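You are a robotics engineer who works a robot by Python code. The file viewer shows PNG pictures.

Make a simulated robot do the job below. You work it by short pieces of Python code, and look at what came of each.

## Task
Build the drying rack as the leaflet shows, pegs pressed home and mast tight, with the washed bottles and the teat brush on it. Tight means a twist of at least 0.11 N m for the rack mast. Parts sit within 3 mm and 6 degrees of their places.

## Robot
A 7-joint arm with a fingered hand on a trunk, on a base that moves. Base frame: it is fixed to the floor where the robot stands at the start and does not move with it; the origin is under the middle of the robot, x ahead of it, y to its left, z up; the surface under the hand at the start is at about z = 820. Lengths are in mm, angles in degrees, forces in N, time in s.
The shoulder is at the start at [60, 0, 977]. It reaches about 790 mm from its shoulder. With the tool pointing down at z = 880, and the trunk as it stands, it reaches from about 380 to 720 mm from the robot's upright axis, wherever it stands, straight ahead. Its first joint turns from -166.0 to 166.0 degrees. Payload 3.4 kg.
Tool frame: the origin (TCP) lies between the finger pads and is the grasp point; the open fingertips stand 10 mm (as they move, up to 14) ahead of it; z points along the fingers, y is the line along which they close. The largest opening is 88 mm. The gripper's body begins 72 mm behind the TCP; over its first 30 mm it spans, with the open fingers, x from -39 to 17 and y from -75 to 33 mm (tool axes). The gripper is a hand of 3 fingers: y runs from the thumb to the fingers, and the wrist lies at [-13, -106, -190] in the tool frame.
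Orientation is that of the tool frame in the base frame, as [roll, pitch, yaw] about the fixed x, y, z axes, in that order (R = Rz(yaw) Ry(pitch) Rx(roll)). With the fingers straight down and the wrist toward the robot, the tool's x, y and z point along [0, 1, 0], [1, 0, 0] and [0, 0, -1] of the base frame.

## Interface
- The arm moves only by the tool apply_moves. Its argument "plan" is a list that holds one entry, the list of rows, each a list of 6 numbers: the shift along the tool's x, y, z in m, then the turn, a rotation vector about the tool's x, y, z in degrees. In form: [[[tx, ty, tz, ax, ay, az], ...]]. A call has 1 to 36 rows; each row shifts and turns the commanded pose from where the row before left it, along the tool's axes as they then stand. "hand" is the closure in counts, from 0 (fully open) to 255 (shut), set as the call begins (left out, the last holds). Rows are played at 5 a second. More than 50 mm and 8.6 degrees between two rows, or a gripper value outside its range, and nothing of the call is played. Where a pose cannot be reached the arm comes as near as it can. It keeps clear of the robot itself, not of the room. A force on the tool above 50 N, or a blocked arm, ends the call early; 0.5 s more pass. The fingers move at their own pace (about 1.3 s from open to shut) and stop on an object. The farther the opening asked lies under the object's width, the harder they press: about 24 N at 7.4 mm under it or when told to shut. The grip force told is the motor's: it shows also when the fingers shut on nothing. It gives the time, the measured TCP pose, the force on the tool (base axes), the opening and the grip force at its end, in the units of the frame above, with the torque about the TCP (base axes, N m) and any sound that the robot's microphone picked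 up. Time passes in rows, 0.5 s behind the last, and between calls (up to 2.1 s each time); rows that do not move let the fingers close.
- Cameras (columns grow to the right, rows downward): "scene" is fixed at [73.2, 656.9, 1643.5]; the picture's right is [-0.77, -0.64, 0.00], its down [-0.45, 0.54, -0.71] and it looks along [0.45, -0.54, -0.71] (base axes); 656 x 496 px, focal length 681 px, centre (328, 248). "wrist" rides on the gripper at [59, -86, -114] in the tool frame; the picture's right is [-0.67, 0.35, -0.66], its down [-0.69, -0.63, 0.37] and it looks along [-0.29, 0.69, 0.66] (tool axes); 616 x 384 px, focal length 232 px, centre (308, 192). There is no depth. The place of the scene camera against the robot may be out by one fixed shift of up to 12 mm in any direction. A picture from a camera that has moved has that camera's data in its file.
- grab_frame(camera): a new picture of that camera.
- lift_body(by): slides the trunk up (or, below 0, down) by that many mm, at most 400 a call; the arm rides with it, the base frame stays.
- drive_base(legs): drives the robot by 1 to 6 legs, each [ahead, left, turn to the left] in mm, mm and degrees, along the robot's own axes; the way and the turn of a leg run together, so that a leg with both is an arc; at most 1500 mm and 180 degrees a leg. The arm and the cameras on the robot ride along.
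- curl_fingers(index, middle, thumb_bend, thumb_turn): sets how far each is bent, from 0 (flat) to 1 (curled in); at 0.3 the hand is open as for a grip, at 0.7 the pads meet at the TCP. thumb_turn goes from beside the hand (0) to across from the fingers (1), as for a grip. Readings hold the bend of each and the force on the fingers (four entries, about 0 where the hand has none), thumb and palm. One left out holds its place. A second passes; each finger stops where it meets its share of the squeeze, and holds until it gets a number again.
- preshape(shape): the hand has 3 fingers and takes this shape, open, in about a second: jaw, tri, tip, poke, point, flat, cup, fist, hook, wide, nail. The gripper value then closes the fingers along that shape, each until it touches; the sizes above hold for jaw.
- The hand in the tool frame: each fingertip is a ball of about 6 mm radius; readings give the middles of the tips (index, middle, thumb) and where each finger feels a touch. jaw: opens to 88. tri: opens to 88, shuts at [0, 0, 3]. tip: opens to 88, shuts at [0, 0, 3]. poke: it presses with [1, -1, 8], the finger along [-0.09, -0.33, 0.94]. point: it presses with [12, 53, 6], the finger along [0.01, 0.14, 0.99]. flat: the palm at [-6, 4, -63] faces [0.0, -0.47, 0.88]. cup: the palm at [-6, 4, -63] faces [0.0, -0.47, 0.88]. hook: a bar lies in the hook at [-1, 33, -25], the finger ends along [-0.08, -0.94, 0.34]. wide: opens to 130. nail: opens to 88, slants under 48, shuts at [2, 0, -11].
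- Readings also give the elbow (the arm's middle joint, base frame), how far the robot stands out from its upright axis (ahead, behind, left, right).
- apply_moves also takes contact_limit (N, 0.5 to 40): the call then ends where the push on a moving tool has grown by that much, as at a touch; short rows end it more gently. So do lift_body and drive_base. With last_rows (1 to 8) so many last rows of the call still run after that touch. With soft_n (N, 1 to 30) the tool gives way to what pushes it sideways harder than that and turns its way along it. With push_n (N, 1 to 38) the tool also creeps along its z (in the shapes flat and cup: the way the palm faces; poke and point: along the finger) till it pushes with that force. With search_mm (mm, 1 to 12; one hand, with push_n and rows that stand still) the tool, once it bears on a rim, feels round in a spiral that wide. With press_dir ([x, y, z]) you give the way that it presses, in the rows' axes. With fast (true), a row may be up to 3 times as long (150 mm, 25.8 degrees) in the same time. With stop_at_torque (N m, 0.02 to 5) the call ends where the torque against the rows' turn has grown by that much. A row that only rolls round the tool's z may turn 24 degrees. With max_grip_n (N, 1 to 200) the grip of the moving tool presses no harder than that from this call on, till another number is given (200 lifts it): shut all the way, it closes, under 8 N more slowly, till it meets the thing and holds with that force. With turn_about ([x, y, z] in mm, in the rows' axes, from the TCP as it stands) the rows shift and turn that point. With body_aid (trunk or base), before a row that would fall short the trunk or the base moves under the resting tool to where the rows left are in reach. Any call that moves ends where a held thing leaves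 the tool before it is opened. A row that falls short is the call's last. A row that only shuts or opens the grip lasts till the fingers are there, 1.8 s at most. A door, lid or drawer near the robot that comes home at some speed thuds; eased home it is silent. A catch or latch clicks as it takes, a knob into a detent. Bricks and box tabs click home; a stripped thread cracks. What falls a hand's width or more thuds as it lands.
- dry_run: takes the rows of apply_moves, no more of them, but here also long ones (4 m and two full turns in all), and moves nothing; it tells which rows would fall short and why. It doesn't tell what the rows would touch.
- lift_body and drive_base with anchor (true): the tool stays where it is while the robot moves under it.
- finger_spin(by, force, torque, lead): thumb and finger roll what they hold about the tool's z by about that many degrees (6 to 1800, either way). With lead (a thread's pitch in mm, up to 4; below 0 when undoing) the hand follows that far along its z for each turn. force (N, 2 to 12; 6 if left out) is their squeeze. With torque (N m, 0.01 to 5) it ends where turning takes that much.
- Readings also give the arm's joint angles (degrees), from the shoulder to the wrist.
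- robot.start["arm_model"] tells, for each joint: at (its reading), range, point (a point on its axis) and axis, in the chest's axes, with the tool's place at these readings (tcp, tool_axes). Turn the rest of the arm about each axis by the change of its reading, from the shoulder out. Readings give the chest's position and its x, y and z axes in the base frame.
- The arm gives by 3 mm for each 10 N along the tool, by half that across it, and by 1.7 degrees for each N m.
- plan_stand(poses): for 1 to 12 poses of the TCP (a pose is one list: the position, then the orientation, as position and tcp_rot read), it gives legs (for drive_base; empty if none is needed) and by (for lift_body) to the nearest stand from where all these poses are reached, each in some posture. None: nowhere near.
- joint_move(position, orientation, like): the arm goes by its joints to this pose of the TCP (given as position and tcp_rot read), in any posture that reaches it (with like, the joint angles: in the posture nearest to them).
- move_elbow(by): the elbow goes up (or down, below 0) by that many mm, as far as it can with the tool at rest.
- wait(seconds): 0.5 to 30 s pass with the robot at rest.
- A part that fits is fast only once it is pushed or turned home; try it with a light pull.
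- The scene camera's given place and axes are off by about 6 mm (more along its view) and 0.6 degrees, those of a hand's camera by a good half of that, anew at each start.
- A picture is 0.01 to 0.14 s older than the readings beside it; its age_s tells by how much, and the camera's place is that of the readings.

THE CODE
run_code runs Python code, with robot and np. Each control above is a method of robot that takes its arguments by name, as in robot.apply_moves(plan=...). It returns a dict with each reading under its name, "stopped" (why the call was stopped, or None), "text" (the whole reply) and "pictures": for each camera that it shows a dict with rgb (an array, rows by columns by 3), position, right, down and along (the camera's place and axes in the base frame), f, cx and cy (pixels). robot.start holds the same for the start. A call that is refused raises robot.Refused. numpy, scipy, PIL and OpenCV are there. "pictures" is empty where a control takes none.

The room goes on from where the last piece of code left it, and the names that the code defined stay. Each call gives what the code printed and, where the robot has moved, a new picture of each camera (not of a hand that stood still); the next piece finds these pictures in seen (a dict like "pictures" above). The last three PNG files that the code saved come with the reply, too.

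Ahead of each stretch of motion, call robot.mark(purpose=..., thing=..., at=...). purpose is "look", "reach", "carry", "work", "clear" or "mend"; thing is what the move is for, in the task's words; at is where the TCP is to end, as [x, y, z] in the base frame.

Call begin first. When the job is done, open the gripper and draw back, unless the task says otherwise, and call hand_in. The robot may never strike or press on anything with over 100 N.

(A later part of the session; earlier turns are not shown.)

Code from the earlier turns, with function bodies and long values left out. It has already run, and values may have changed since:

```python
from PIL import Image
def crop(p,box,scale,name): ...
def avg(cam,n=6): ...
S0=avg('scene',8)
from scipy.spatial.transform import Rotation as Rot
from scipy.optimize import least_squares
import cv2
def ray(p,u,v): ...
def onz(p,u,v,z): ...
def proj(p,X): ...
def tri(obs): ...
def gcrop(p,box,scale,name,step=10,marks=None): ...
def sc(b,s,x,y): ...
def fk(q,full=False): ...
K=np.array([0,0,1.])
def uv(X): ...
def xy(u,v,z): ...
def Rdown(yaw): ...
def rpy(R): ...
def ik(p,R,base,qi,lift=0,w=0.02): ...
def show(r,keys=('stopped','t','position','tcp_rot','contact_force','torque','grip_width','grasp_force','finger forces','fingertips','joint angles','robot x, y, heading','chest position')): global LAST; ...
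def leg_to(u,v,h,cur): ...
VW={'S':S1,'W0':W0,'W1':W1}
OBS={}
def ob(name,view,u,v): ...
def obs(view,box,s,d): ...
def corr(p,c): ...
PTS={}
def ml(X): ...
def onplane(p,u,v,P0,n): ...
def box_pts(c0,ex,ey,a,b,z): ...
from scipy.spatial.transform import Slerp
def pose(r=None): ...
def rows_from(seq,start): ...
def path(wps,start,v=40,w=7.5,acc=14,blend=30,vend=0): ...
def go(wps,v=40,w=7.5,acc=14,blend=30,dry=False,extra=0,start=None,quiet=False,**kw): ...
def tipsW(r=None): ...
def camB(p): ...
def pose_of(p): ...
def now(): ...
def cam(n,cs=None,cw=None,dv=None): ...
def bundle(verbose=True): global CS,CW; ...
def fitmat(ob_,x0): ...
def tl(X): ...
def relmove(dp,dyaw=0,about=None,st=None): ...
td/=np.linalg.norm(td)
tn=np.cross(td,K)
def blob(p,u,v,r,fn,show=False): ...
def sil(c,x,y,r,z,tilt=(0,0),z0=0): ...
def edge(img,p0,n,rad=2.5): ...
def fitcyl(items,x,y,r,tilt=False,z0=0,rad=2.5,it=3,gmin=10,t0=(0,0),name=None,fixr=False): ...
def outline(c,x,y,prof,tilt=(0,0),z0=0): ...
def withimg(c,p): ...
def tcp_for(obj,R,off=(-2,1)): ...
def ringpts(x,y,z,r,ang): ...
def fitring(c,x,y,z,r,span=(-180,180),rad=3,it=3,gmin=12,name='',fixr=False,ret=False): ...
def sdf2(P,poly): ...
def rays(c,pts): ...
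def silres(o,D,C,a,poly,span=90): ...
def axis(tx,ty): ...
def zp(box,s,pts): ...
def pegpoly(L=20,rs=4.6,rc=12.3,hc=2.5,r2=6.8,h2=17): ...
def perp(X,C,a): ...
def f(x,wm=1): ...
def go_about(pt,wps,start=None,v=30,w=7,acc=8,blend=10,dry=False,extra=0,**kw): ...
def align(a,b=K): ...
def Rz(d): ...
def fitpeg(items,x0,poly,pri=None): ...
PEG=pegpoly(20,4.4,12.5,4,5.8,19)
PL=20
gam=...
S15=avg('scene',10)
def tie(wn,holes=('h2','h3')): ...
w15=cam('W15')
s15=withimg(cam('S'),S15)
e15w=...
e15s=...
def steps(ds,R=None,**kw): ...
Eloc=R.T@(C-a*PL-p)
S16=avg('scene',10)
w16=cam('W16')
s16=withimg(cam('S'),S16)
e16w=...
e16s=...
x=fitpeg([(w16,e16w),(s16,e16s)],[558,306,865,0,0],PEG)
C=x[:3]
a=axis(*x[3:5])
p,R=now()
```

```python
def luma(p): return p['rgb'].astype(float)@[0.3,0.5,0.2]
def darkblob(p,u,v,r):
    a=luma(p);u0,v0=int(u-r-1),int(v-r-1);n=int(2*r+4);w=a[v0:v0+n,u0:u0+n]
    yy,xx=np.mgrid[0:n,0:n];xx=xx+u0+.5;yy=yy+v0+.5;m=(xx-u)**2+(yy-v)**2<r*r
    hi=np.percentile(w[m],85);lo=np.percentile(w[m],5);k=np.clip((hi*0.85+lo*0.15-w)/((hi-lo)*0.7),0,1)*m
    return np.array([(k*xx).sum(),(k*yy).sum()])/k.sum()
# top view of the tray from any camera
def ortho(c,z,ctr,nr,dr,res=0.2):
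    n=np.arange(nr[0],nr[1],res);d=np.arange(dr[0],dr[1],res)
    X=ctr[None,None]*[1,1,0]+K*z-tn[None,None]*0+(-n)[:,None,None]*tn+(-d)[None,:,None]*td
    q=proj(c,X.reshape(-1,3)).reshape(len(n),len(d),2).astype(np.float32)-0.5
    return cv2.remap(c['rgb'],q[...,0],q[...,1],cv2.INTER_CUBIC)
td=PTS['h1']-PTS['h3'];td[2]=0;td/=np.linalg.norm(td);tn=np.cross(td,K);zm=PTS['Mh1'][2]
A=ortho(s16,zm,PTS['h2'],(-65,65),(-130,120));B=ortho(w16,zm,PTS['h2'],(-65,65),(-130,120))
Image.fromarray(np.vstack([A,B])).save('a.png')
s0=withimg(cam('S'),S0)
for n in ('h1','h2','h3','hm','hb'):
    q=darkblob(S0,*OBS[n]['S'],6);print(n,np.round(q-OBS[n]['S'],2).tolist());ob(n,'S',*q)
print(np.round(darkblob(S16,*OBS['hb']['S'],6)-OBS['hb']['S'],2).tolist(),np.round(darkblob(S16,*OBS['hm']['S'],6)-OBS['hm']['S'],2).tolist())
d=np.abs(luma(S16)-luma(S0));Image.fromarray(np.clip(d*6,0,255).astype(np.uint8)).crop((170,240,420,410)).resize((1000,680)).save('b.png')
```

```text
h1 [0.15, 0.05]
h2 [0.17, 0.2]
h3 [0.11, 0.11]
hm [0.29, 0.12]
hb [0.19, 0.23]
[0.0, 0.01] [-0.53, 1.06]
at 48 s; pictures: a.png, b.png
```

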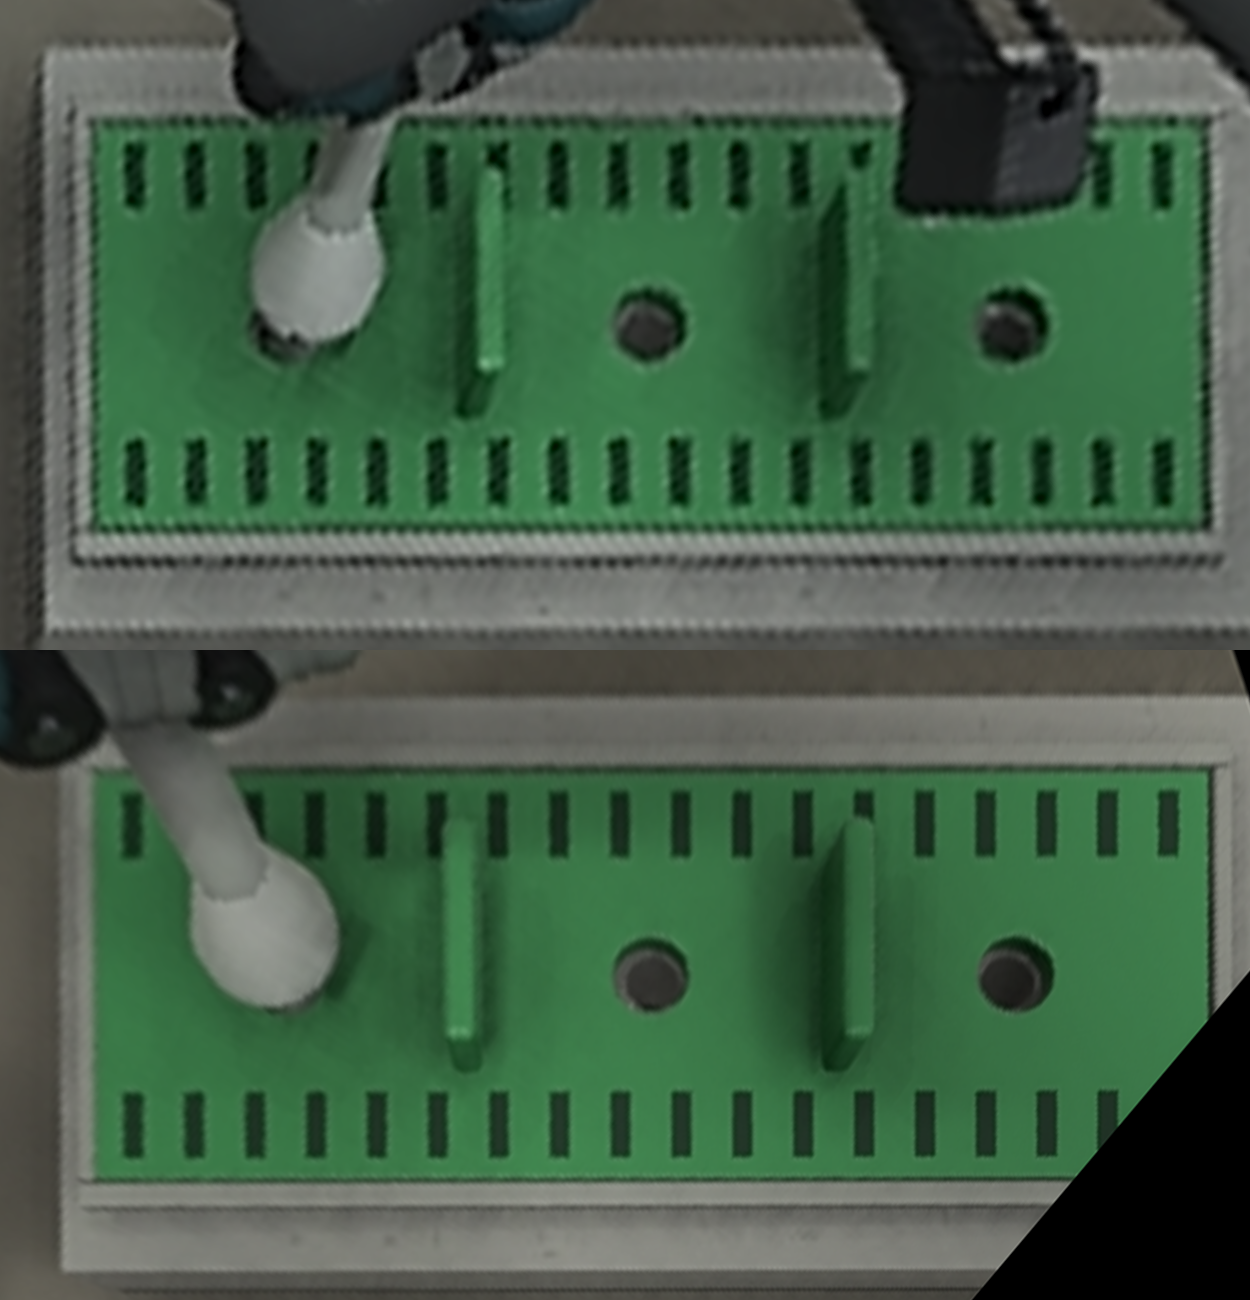

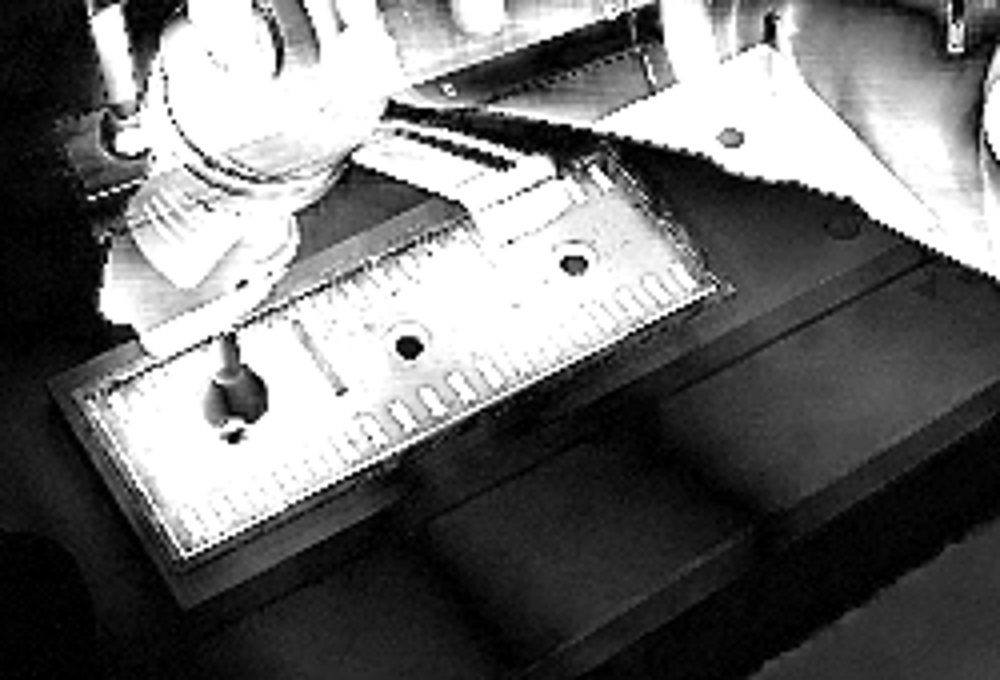

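```python
def slots():
    return [(n,d) for n in (-29.5,29.5) for d in np.arange(-102,103,12)]
def register(w,s,ctr_d=None,rng=70,zp_=None,quiet=False):
    """refine wrist camera w so that mat slots seen in scene s coincide"""
    z=PTS['Mh1'][2];res=0.25;nr=(-45,45);dr=(-115,115)
    I=[cv2.GaussianBlur(ortho(c,z,PTS['h2'],nr,dr,res)[...,1].astype(np.float32),(0,0),3) for c in (s,w)]
    X=[];Q=[]
    for n,d in slots():
        if ctr_d is not None and abs(d-ctr_d)>rng: continue
        i=int((-n-nr[0])/res);j=int((-d-dr[0])/res);pp=[]
        for im in I:
            T=np.ones((73,41),np.float32);T[10:63,13:28]=0;T=cv2.GaussianBlur(T,(0,0),3)
            W=im[max(i-36-5,0):i+37+5,j-20-8:j+21+8]
            if W.shape!=(83,57): break
            M=cv2.matchTemplate(W,T,cv2.TM_CCOEFF_NORMED);a,b=np.unravel_index(M.argmax(),M.shape)
            if M.max()<0.9 or a in(0,M.shape[0]-1) or b in(0,M.shape[1]-1): break
            da=(M[a-1,b]-M[a+1,b])/(2*(M[a-1,b]-2*M[a,b]+M[a+1,b]));db=(M[a,b-1]-M[a,b+1])/(2*(M[a,b-1]-2*M[a,b]+M[a,b+1]))
            ii=i-5+a+da;jj=j-8+b+db;pp.append(PTS['h2']*[1,1,0]+K*z-(nr[0]+ii*res)*tn-(dr[0]+jj*res)*td)
        if len(pp)==2: X.append(pp[0]);Q.append(proj(w,pp[1]))
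    X=np.array(X);Q=np.array(Q)
    if len(X)<3: print('few slots',len(X));return w
    f=lambda c:np.r_[((proj(corr(w,c),X)-Q)/0.3).ravel(),c[:3]/1.5,c[3:]/0.15]
    r=least_squares(f,np.zeros(6),loss='soft_l1')
    with np.printoptions(precision=2): print('registered on',len(X),'slots',r.x,'rms px %.2f'%(0.3*np.sqrt(np.mean(r.fun[:-6]**2))))
    return corr(w,r.x)
H={n:onz(s0,*OBS[n]['S'],PTS['h2'][2]) for n in ('h1','h2','h3','hm','hb')};print(H)
def pegaxis(w,s,x,y,zc,rod=(21,33),tilt=True):
    X=fitcyl([(w,zc+rod[0],zc+rod[1]),(s,zc+rod[0],zc+rod[1]),(w,zc+0.5,zc+3,6.4),(s,zc+0.5,zc+3,6.4)],x,y,6,tilt=tilt,z0=845,rad=2.5,gmin=8);return X
w16r=register(w16,s16,72)
X=pegaxis(w16r,s16,557,305,864,tilt=False);X=pegaxis(w16r,s16,557,305,864)
w15r=register(w15,s15,72);X5=pegaxis(w15r,s15,557.5,307.3,864.5,tilt=False);X5=pegaxis(w15r,s15,557.5,307.3,864.5)
pr=[(864.5,12.4),(867,12.4),(885,6),(897,6)]
gcrop(gam(w16),(240,160,320,220),13,'a.png',marks=outline(w16r,X[0],X[1],pr,X[3:],845))
gcrop(s16,(205,315,250,360),20,'b.png',marks=outline(s16,X[0],X[1],pr,X[3:],845)+list(proj(s16,ringpts(*H['h1'],5.3,np.arange(0,6.28,.3)))))
```

```text
{'h1': array([558.4, 305.6, 845.3]), 'h2': array([536. , 236.8, 845.3]), 'h3': array([513.9, 168.3, 845.3]), 'hm': array([508.4,  79.3, 845.3]), 'hb': array([445.9,  88.7, 845.3])}
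registered on 12 slots [-0.39  0.43  1.74  0.05 -0.02  0.05] rms px 0.12
 [557.4  304.53   6.11] tilt [0. 0.] n 40 rms 0.26
 [555.79 304.51   6.13] tilt [2.56 0.07] n 40 rms 0.28
registered on 12 slots [-0.2   0.25  1.59 -0.05  0.    0.15] rms px 0.10
 [558.02 306.86   6.2 ] tilt [0. 0.] n 40 rms 0.33
 [556.91 307.43   6.19] tilt [ 1.77 -0.91] n 40 rms 0.25
at 48 s; pictures: a.png, b.png
```

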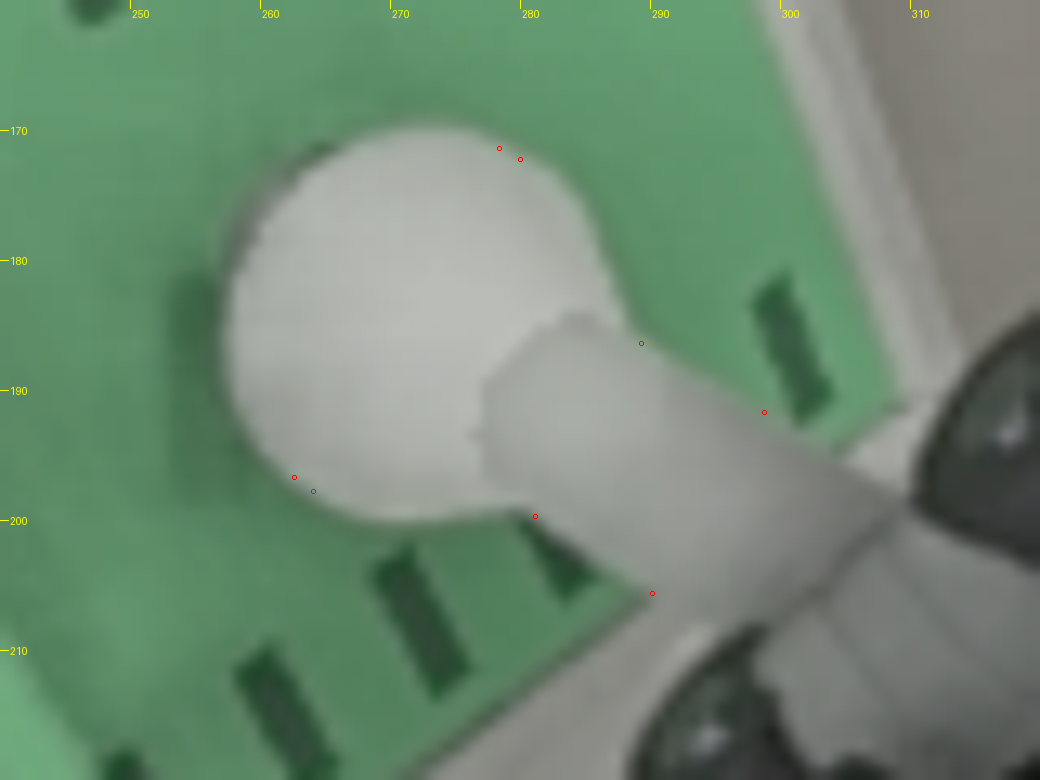

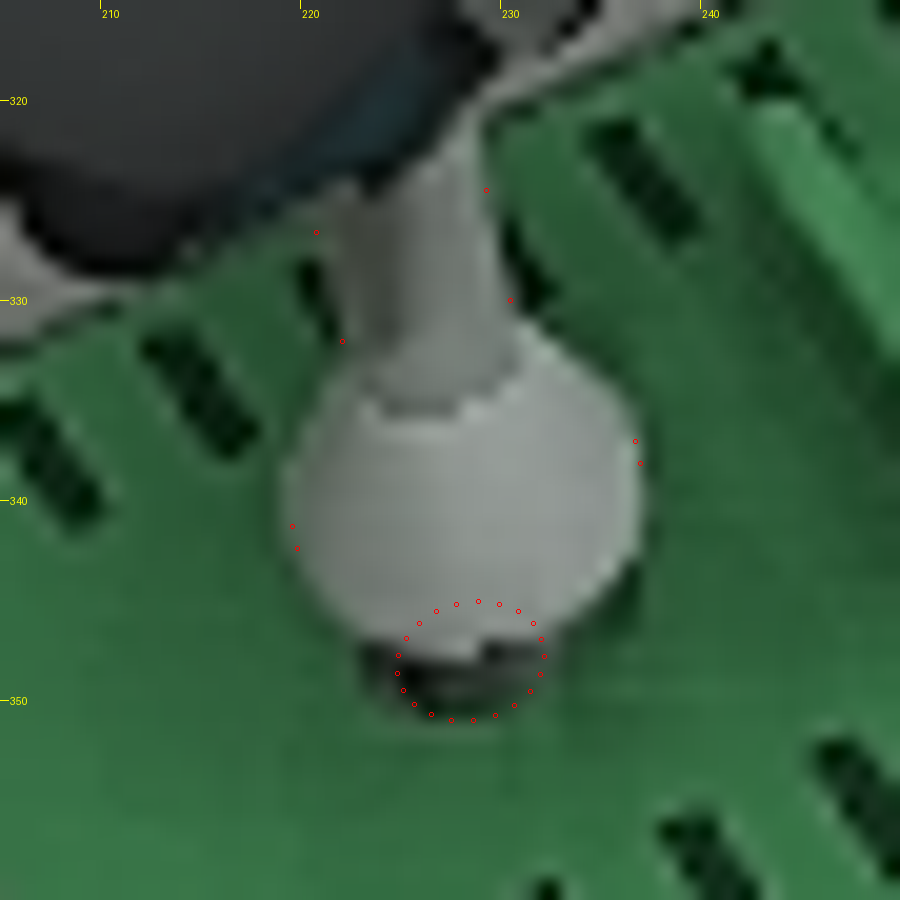

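```python
NV=[17]
def snap(nw=6,ns=10):
    n='W%d'%NV[0];NV[0]+=1;VW[n]=avg('wrist',nw);return cam(n),withimg(cam('S'),avg('scene',ns)),n
def pegcheck(hn,zc,d,x=None,y=None):
    w,s,n=snap();w=register(w,s,d);w=register(w,s,d);h=H[hn]
    x=h[0] if x is None else x;y=h[1] if y is None else y
    X0=pegaxis(w,s,x,y,zc,tilt=False);X=pegaxis(w,s,X0[0],X0[1],zc)
    print('offset upright',X0[:2]-h[:2],'with tilt',X[:2]-h[:2])
    pr=[(zc,12.4),(zc+3,12.4),(zc+21,6),(zc+33,6)]
    for c,nm,sz,k in((w,'a.png',40,12),(s,'b.png',24,20)):
        u,v=proj(c,[x,y,zc+5]).astype(int)
        gcrop(gam(c,0.7),(u-sz,v-sz,u+sz,v+sz),k,nm,marks=outline(c,X[0],X[1],pr,X[3:],845)+list(proj(c,ringpts(*h,5.3,np.arange(0,6.28,.3)))))
    return w,s,X0,X
r=steps([[0.3,0.2,2.0],[1.4,0.8,0.3]])
w,s,X0,X=pegcheck('h1',866,72)
```

```text
t: 49.1 | position: [560.3, 284.3, 920.6] | tcp_rot: [-146.9, 24.2, 176.5] | contact_force: [0.4, -1.0, 0.0] | torque: [-0.02, 0.0, 0.0] | grip_width: 0.2 | grasp_force: 23.4 | finger forces: [0.0, 6.5, 0.1, 0.0, 0.0, 0.0] | fingertips: [[3.9, -5.0, -0.5], [-8.8, 0.5, 2.3], [-1.3, 8.2, -2.6]] | touch: [-, [-3.7, 16.7, -13.7], -] | joint angles: [-52.5, 6.9, -37.8, 110.9, 9.4, 39.5, -91.6] | joints allow a turn about the tool's z of: [20.0, -130.0] | robot x, y, heading: [74.4, 300.6, -14.2] | chest position: [74.9, 302.2, 977.3]
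registered on 13 slots [-0.66  0.44  0.81  0.03 -0.02  0.05] rms px 0.12
registered on 13 slots [-0.01  0.16  0.03  0.04 -0.    0.03] rms px 0.11
 [557.8  304.72   6.09] tilt [0. 0.] n 40 rms 0.41
 [556.2  304.34   6.1 ] tilt [2.77 0.61] n 39 rms 0.33
offset upright [-0.6 -0.9] with tilt [-2.2 -1.3]
at 49 s; pictures: scene, wrist, a.png, b.png
```

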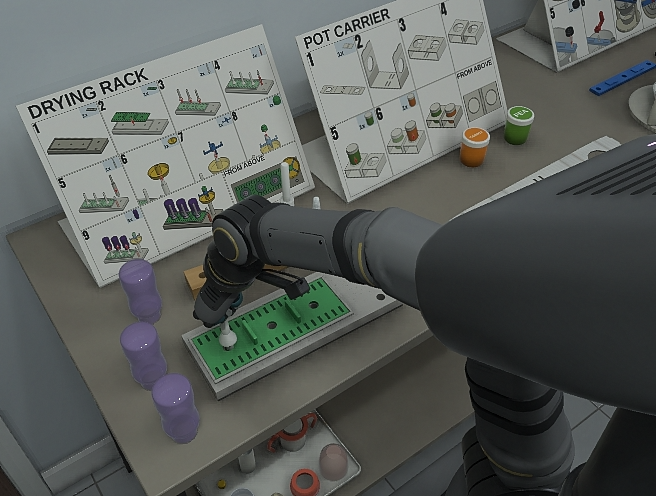

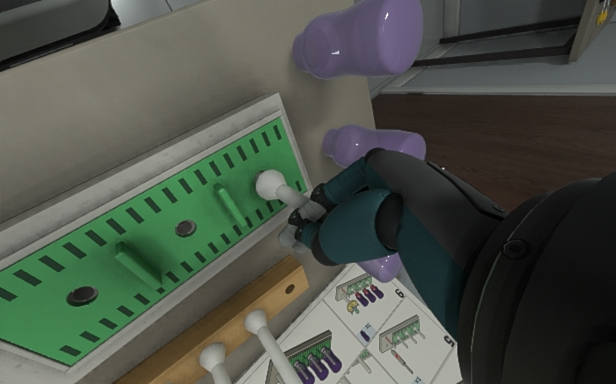

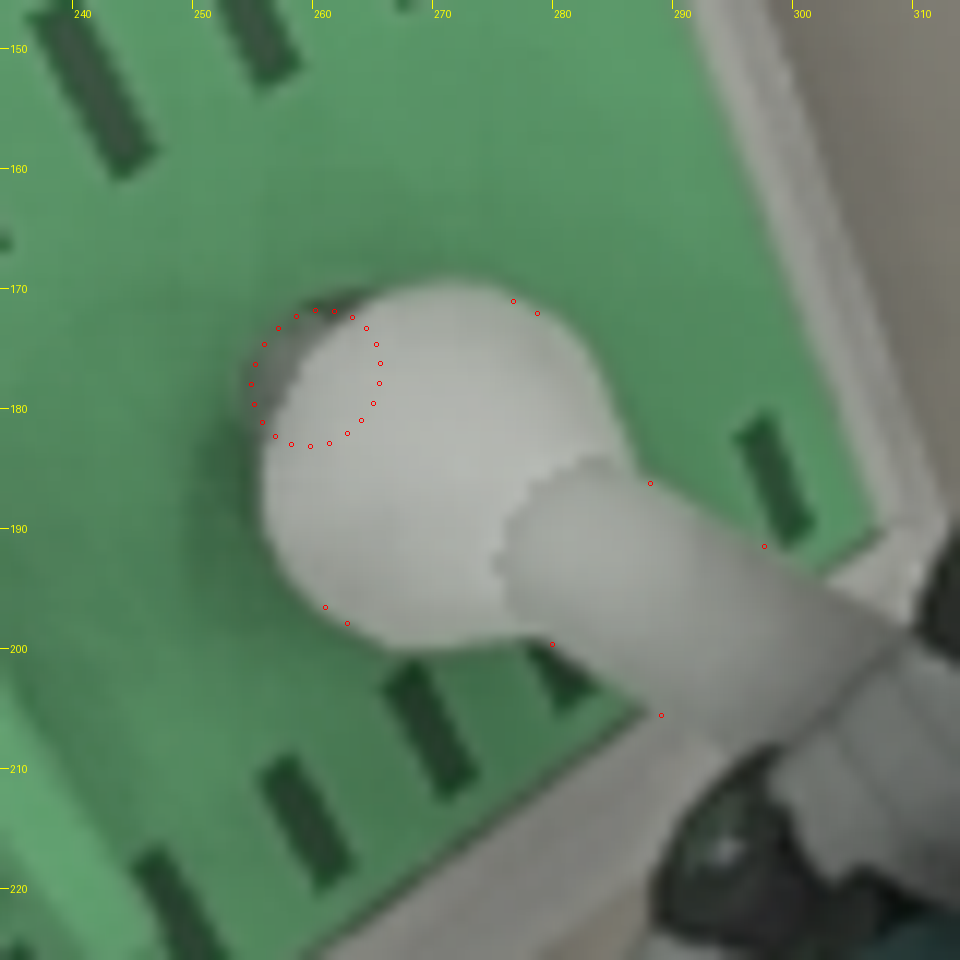

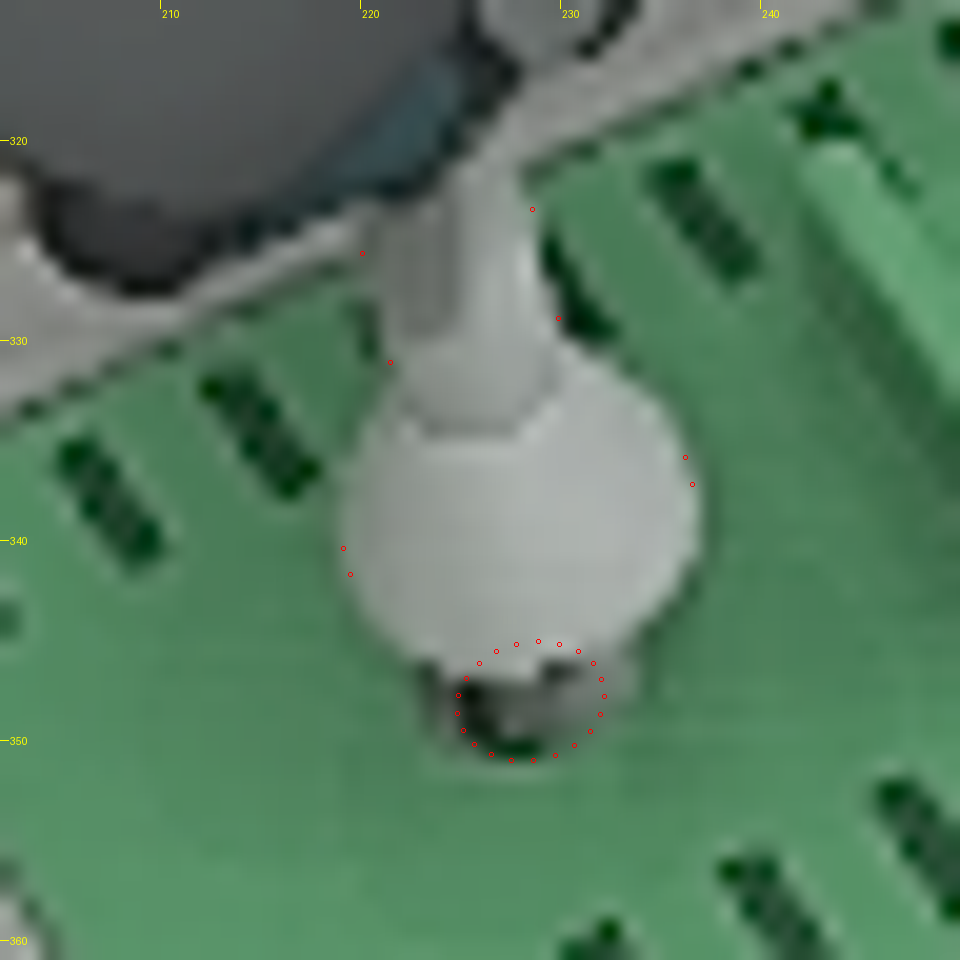

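```python
def nudge(E,dE,tilt_deg,n=2,**kw):
    st=now();Rn=align(axis(*tilt_deg))@st[1];loc=st[1].T@(np.array(E)-st[0])
    sl=Slerp([0,1],Rot.from_matrix(np.array([st[1],Rn])))
    seq=[]
    for k in range(1,n+1):
        Rk=sl(k/n).as_matrix();seq.append((np.array(E)+np.array(dE)*k/n-Rk@loc,Rk))
    r=robot.apply_moves(plan=[rows_from(seq,st)],**kw);show(r);return r
r=nudge([556.2,304.3,846],[2.1,1.25,0.3],(2.0,0.3))
w,s,X0,X=pegcheck('h1',866,72)
```

```text
t: 49.8 | position: [560.3, 285.7, 922.8] | tcp_rot: [-147.1, 26.2, 176.3] | contact_force: [-0.5, -0.2, -0.9] | torque: [0.0, 0.01, -0.01] | grip_width: 0.2 | grasp_force: 24.0 | finger forces: [0.1, 6.4, 0.1, 0.0, 0.0, 0.0] | fingertips: [[3.9, -5.0, -0.5], [-8.8, 0.5, 2.3], [-1.3, 8.2, -2.6]] | touch: [-, [-5.2, 16.3, -13.6], -] | joint angles: [-53.2, 5.1, -37.8, 113.3, 7.9, 36.5, -90.4] | joints allow a turn about the tool's z of: [20.0, -140.0] | robot x, y, heading: [74.4, 300.6, -14.2] | chest position: [74.8, 302.1, 977.3]
registered on 8 slots [-0.88 -0.46  0.6   0.04 -0.02 -0.05] rms px 0.07
registered on 13 slots [-0.08  0.21  0.39  0.06 -0.04  0.08] rms px 0.13
 [557.74 306.     6.2 ] tilt [0. 0.] n 40 rms 0.41
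 [556.66 305.56   6.2 ] tilt [1.9  0.74] n 40 rms 0.33
offset upright [-0.7  0.3] with tilt [-1.7 -0.1]
at 50 s; pictures: scene, wrist, a.png, b.png
```

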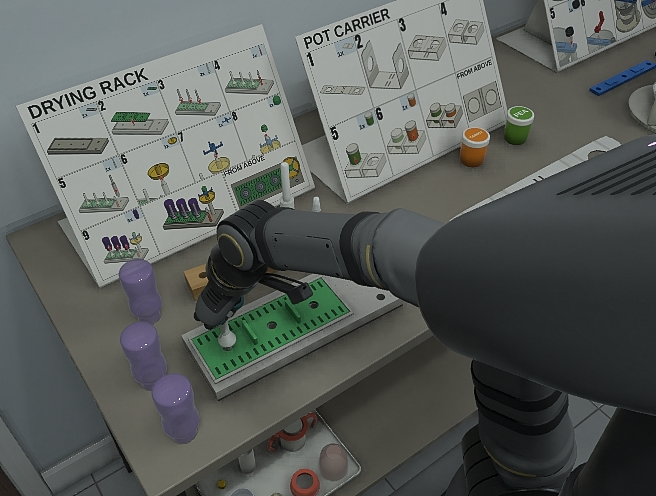

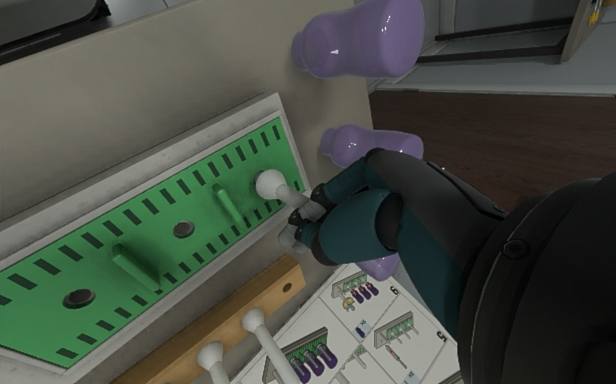

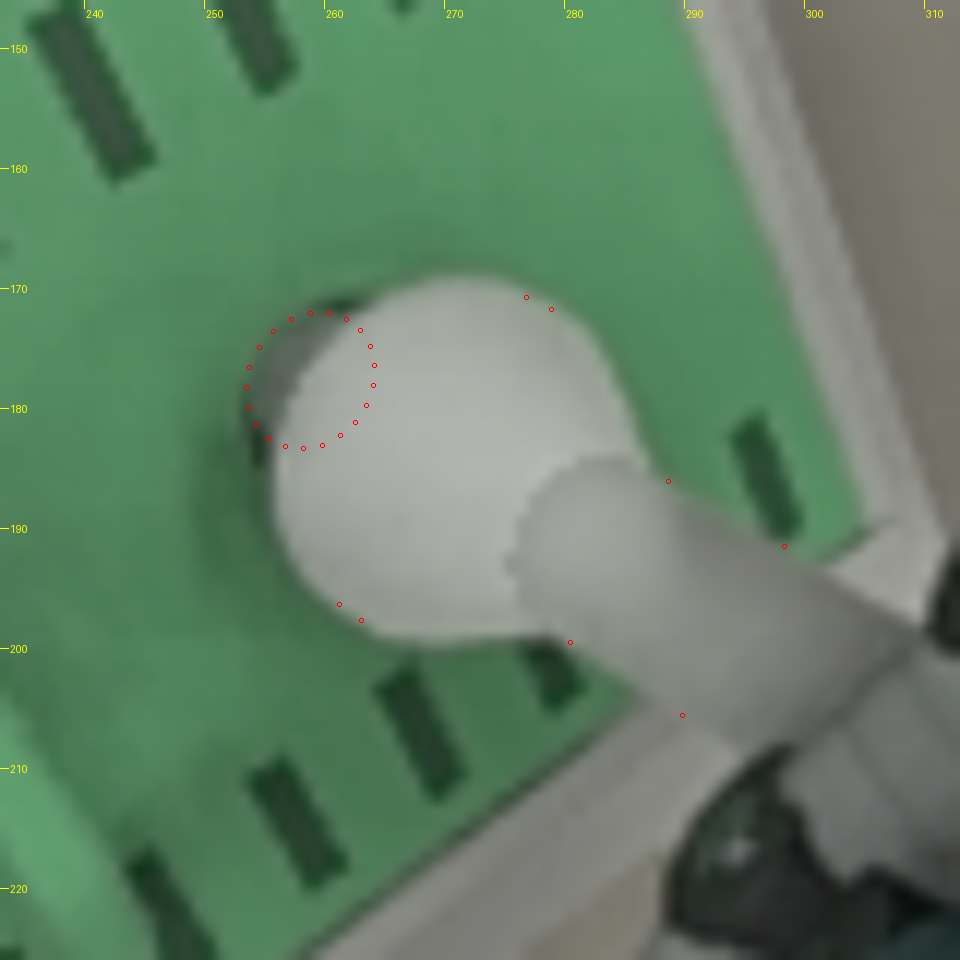

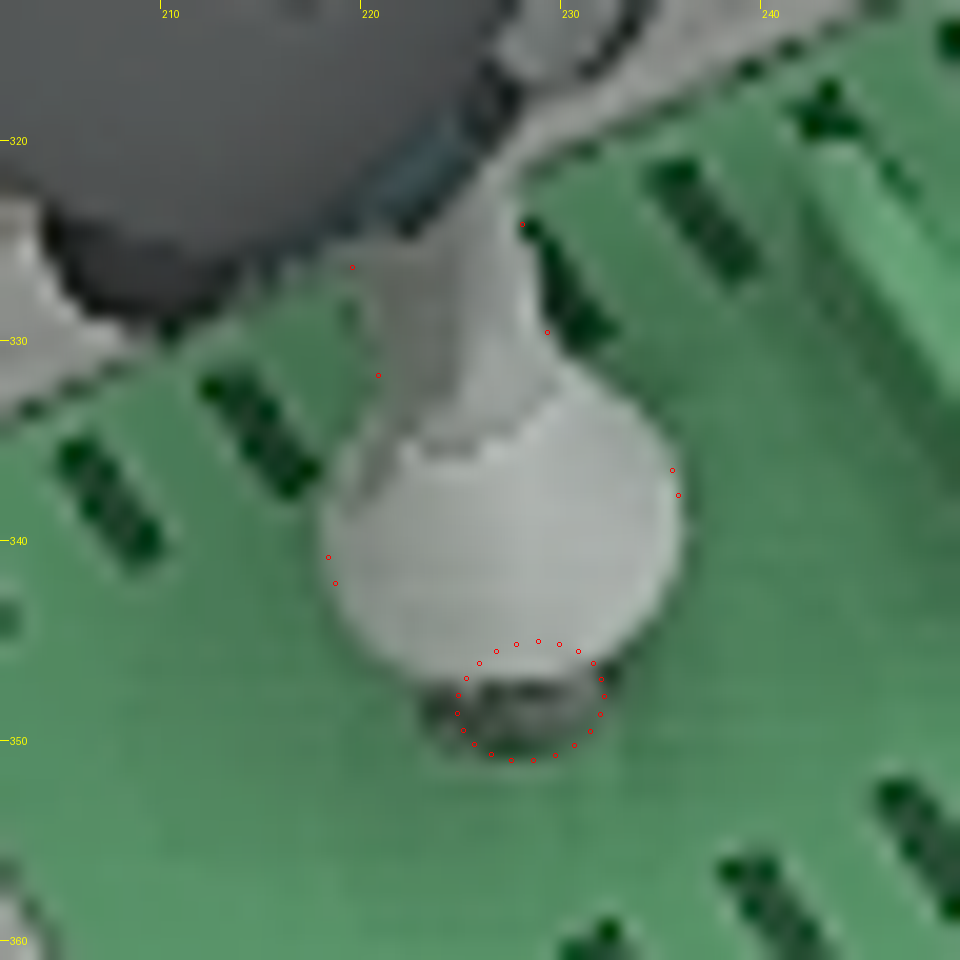

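```python
z0=now()[0][2]
r=steps([[1.1,-0.1,0],[0,0,-0.7]]+[[0,0,-1.2]]*4+[[0,0,-2]]*7,contact_limit=3)
dz=now()[0][2]-z0;print('dz',dz)
w,s,X0,X=pegcheck('h1',866+dz,72)
```

```text
t: 51.9 | position: [561.3, 285.6, 917.6] | tcp_rot: [-147.1, 26.2, 176.3] | contact_force: [0.1, -0.4, -2.0] | torque: [0.0, -0.03, 0.03] | grip_width: 0.2 | grasp_force: 24.0 | finger forces: [0.0, 6.7, 0.0, 0.1, 0.0, 0.0] | fingertips: [[3.9, -5.0, -0.5], [-8.8, 0.5, 2.3], [-1.3, 8.2, -2.6]] | touch: [-, [-5.2, 16.8, -13.7], -] | joint angles: [-52.8, 5.8, -37.5, 113.4, 8.8, 35.7, -91.2] | joints allow a turn about the tool's z of: [20.0, -140.0] | robot x, y, heading: [74.4, 300.6, -14.2] | chest position: [74.9, 302.2, 977.3] | stopped in row 8: the force on the tool changed by as much as was asked; the commanded pose now lies on the row's line, as far along as the tool got
dz -5.012371543009294
registered on 13 slots [-0.37  1.01  1.61  0.05 -0.03  0.04] rms px 0.14
registered on 13 slots [ 0.03  0.23  0.04  0.06 -0.01  0.03] rms px 0.13
 [560.51 305.5    6.21] tilt [0. 0.] n 40 rms 0.41
 [559.97 304.74   6.27] tilt [0.98 1.45] n 39 rms 0.34
offset upright [ 2.1 -0.1] with tilt [ 1.6 -0.9]
at 52 s; pictures: scene, wrist, a.png, b.png
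```

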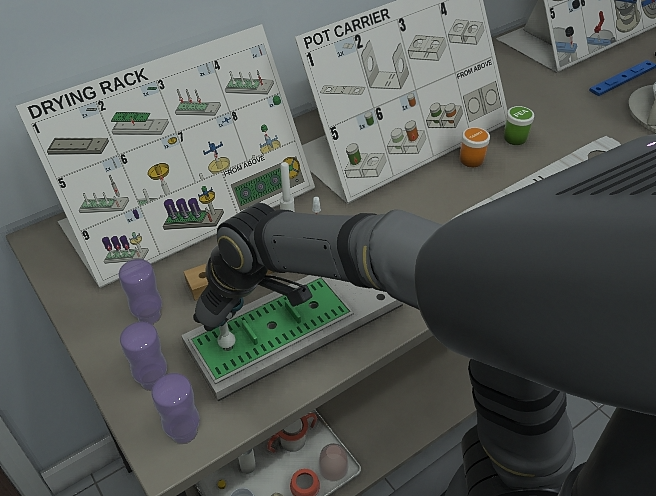

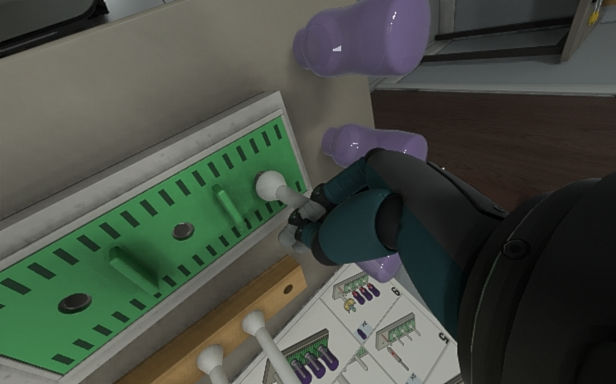

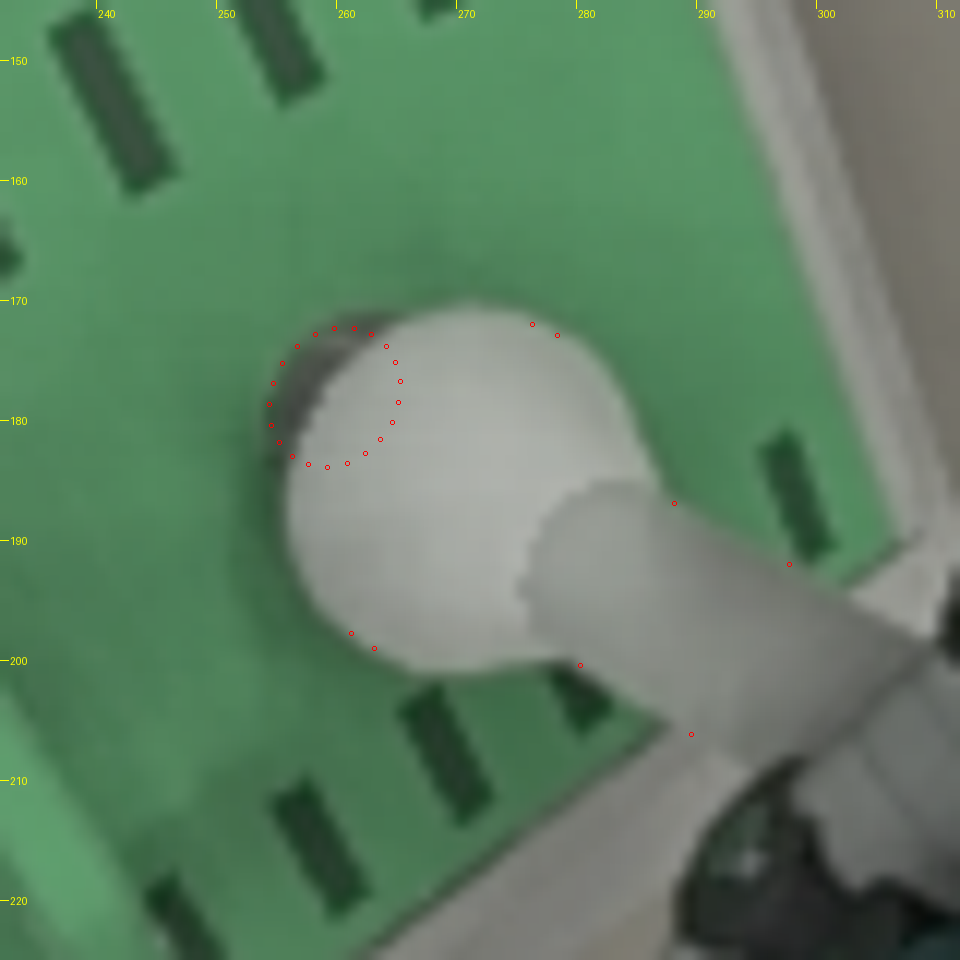

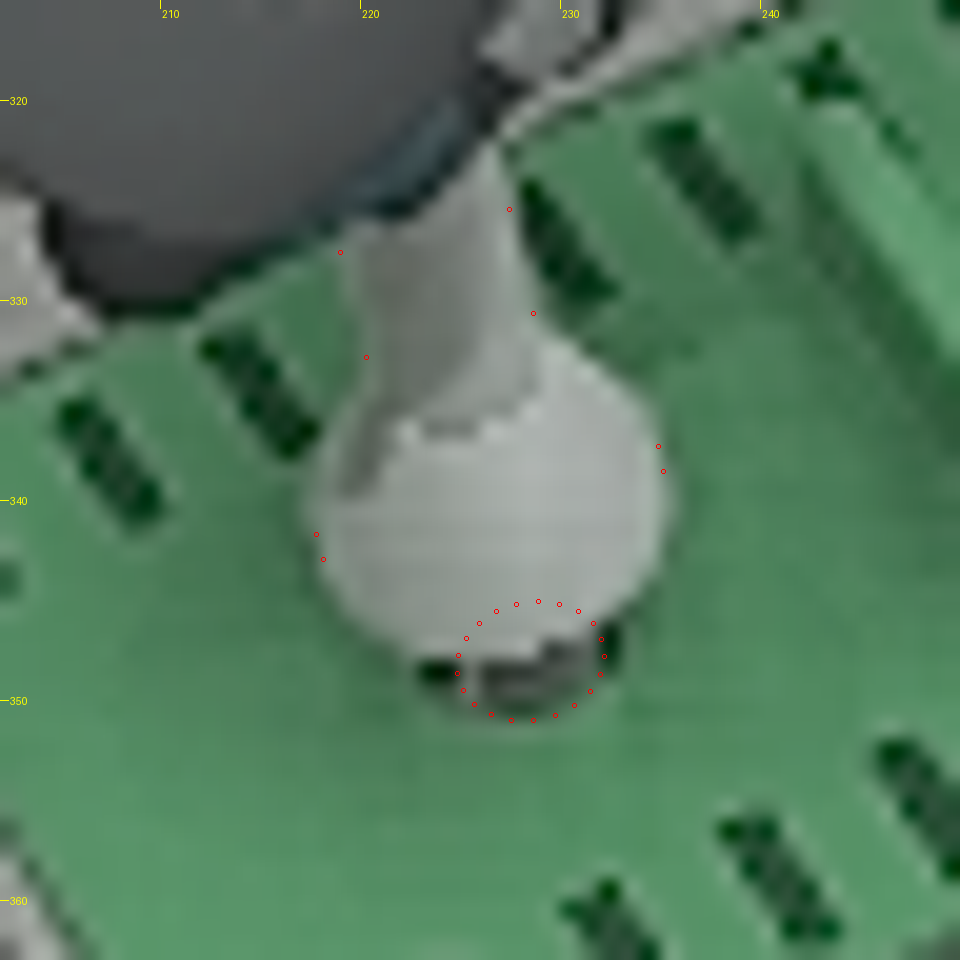

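```python
wprev,sprev=w,s
z0=now()[0][2]
r=steps([[-0.3,0,-1.2]]+[[0,0,-1.2]]*5+[[0,0,0]]*3,contact_limit=9)
dz=now()[0][2]-z0;print('dz',dz)
w,s,X0,X=pegcheck('h1',861+dz,72)
```

```text
t: 53.8 | position: [561.1, 286.8, 912.8] | tcp_rot: [-147.3, 26.3, 176.2] | contact_force: [-1.2, 0.6, 3.8] | mean force: [0.31, 0.04, 3.67] | torque: [0.09, 0.02, 0.0] | grip_width: 0.2 | grasp_force: 23.5 | finger forces: [0.1, 6.6, 0.1, 0.0, 0.1, 0.1] | fingertips: [[3.9, -5.0, -0.5], [-8.8, 0.5, 2.3], [-1.3, 8.2, -2.6]] | touch: [-, [-4.6, 17.5, -14.3], -] | joint angles: [-52.4, 6.2, -37.2, 114.1, 9.7, 34.7, -91.9] | joints allow a turn about the tool's z of: [20.0, -140.0] | robot x, y, heading: [74.4, 300.6, -14.2] | chest position: [74.6, 302.1, 977.4]
dz -4.898441026312639
few slots 0
few slots 0
 [561.72 304.5    6.23] tilt [0. 0.] n 40 rms 0.39
 [561.48 303.75   6.29] tilt [0.77 1.49] n 40 rms 0.30
offset upright [ 3.3 -1.1] with tilt [ 3.1 -1.9]
at 54 s; pictures: scene, wrist, a.png, b.png
```

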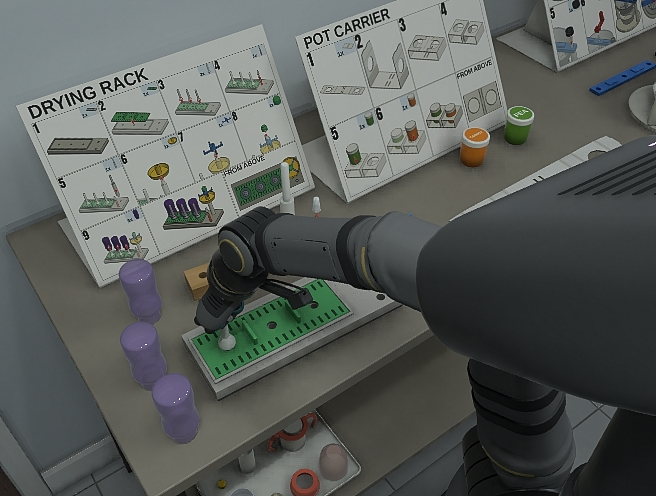

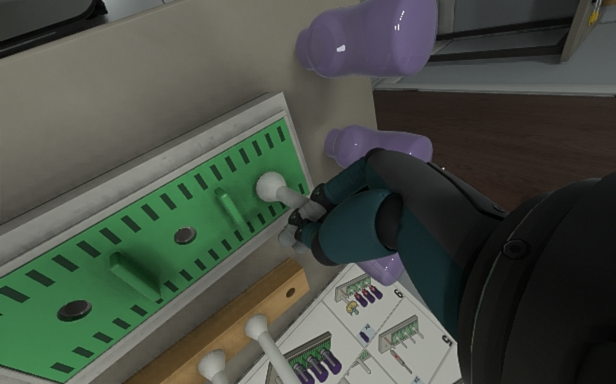

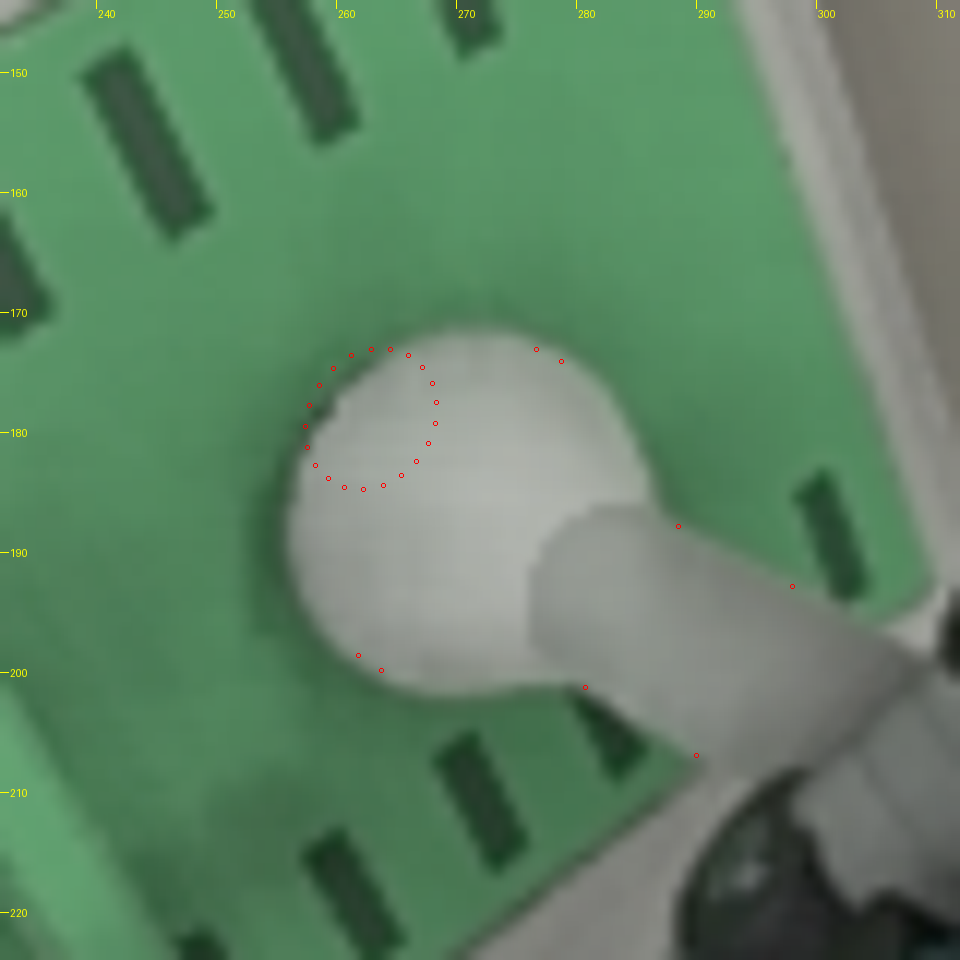

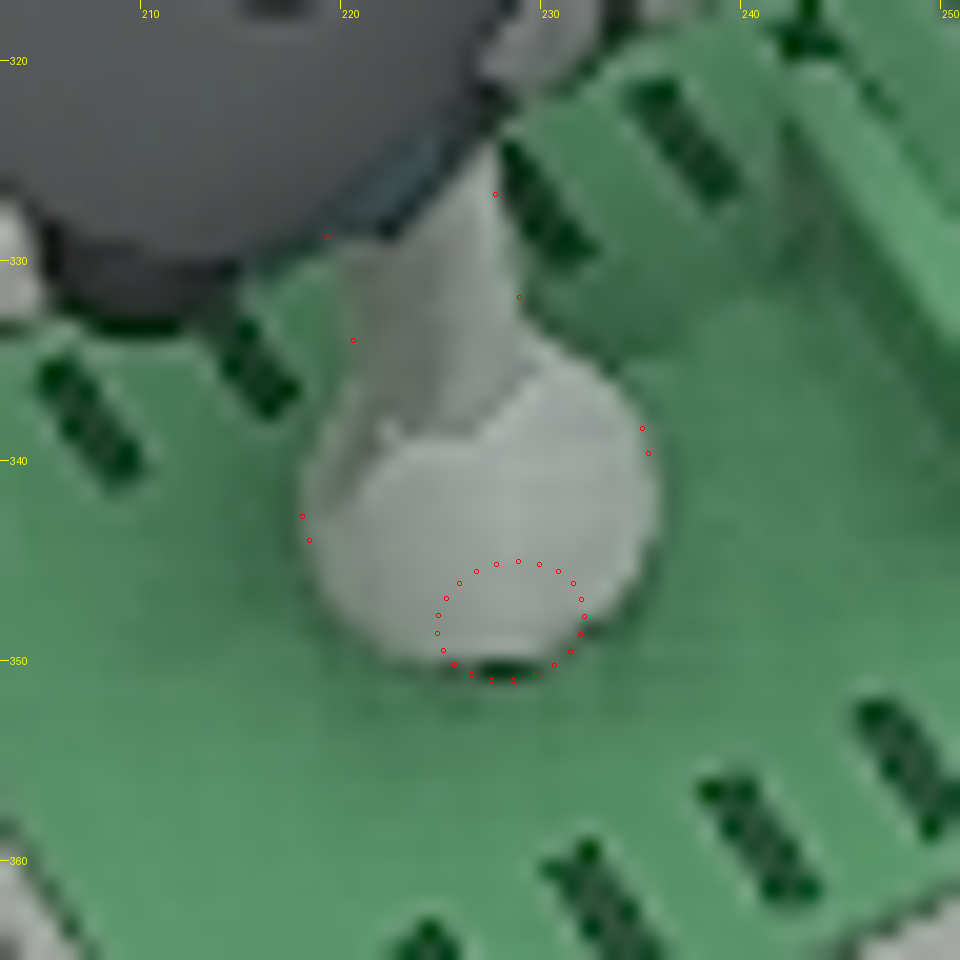

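```python
robot.mark(purpose='work',thing='first peg',at=[560,287,903])
z0=now()[0][2]
r=steps([[-0.4,0,-1.5]]*2+[[0,0,-1.5]]*7+[[0,0,0]]*3,contact_limit=16)
dz=now()[0][2]-z0;print('dz',dz)
w,s,X0,X=pegcheck('h1',850,72)
```

```text
t: 56.4 | position: [560.5, 285.3, 899.4] | tcp_rot: [-147.1, 26.3, 176.4] | contact_force: [-0.1, 0.1, 2.4] | mean force: [-0.28, -0.34, 2.4] | torque: [0.05, -0.02, 0.03] | grip_width: 0.2 | grasp_force: 23.9 | finger forces: [0.0, 2.5, 0.0, 0.0, 0.0, 0.0] | fingertips: [[3.9, -5.0, -0.5], [-9.0, -0.4, 3.1], [-1.3, 8.2, -2.6]] | touch: [-, [-6.3, 16.0, -13.4], -] | joint angles: [-51.6, 7.5, -36.6, 115.6, 11.5, 32.3, -93.5] | joints allow a turn about the tool's z of: [20.0, -140.0] | robot x, y, heading: [74.4, 300.6, -14.2] | chest position: [74.6, 302.1, 977.3]
dz -14.37874409030303
registered on 11 slots [ 0.35  0.37  0.55  0.04 -0.    0.06] rms px 0.09
registered on 11 slots [ 0.03  0.15  0.02  0.04 -0.01  0.03] rms px 0.09
 [559.18 305.55   6.05] tilt [0. 0.] n 40 rms 0.71
 [560.44 304.99   6.05] tilt [-2.51  1.24] n 40 rms 0.64
offset upright [ 0.8 -0.1] with tilt [ 2.  -0.7]
at 56 s; pictures: scene, wrist, a.png, b.png
```

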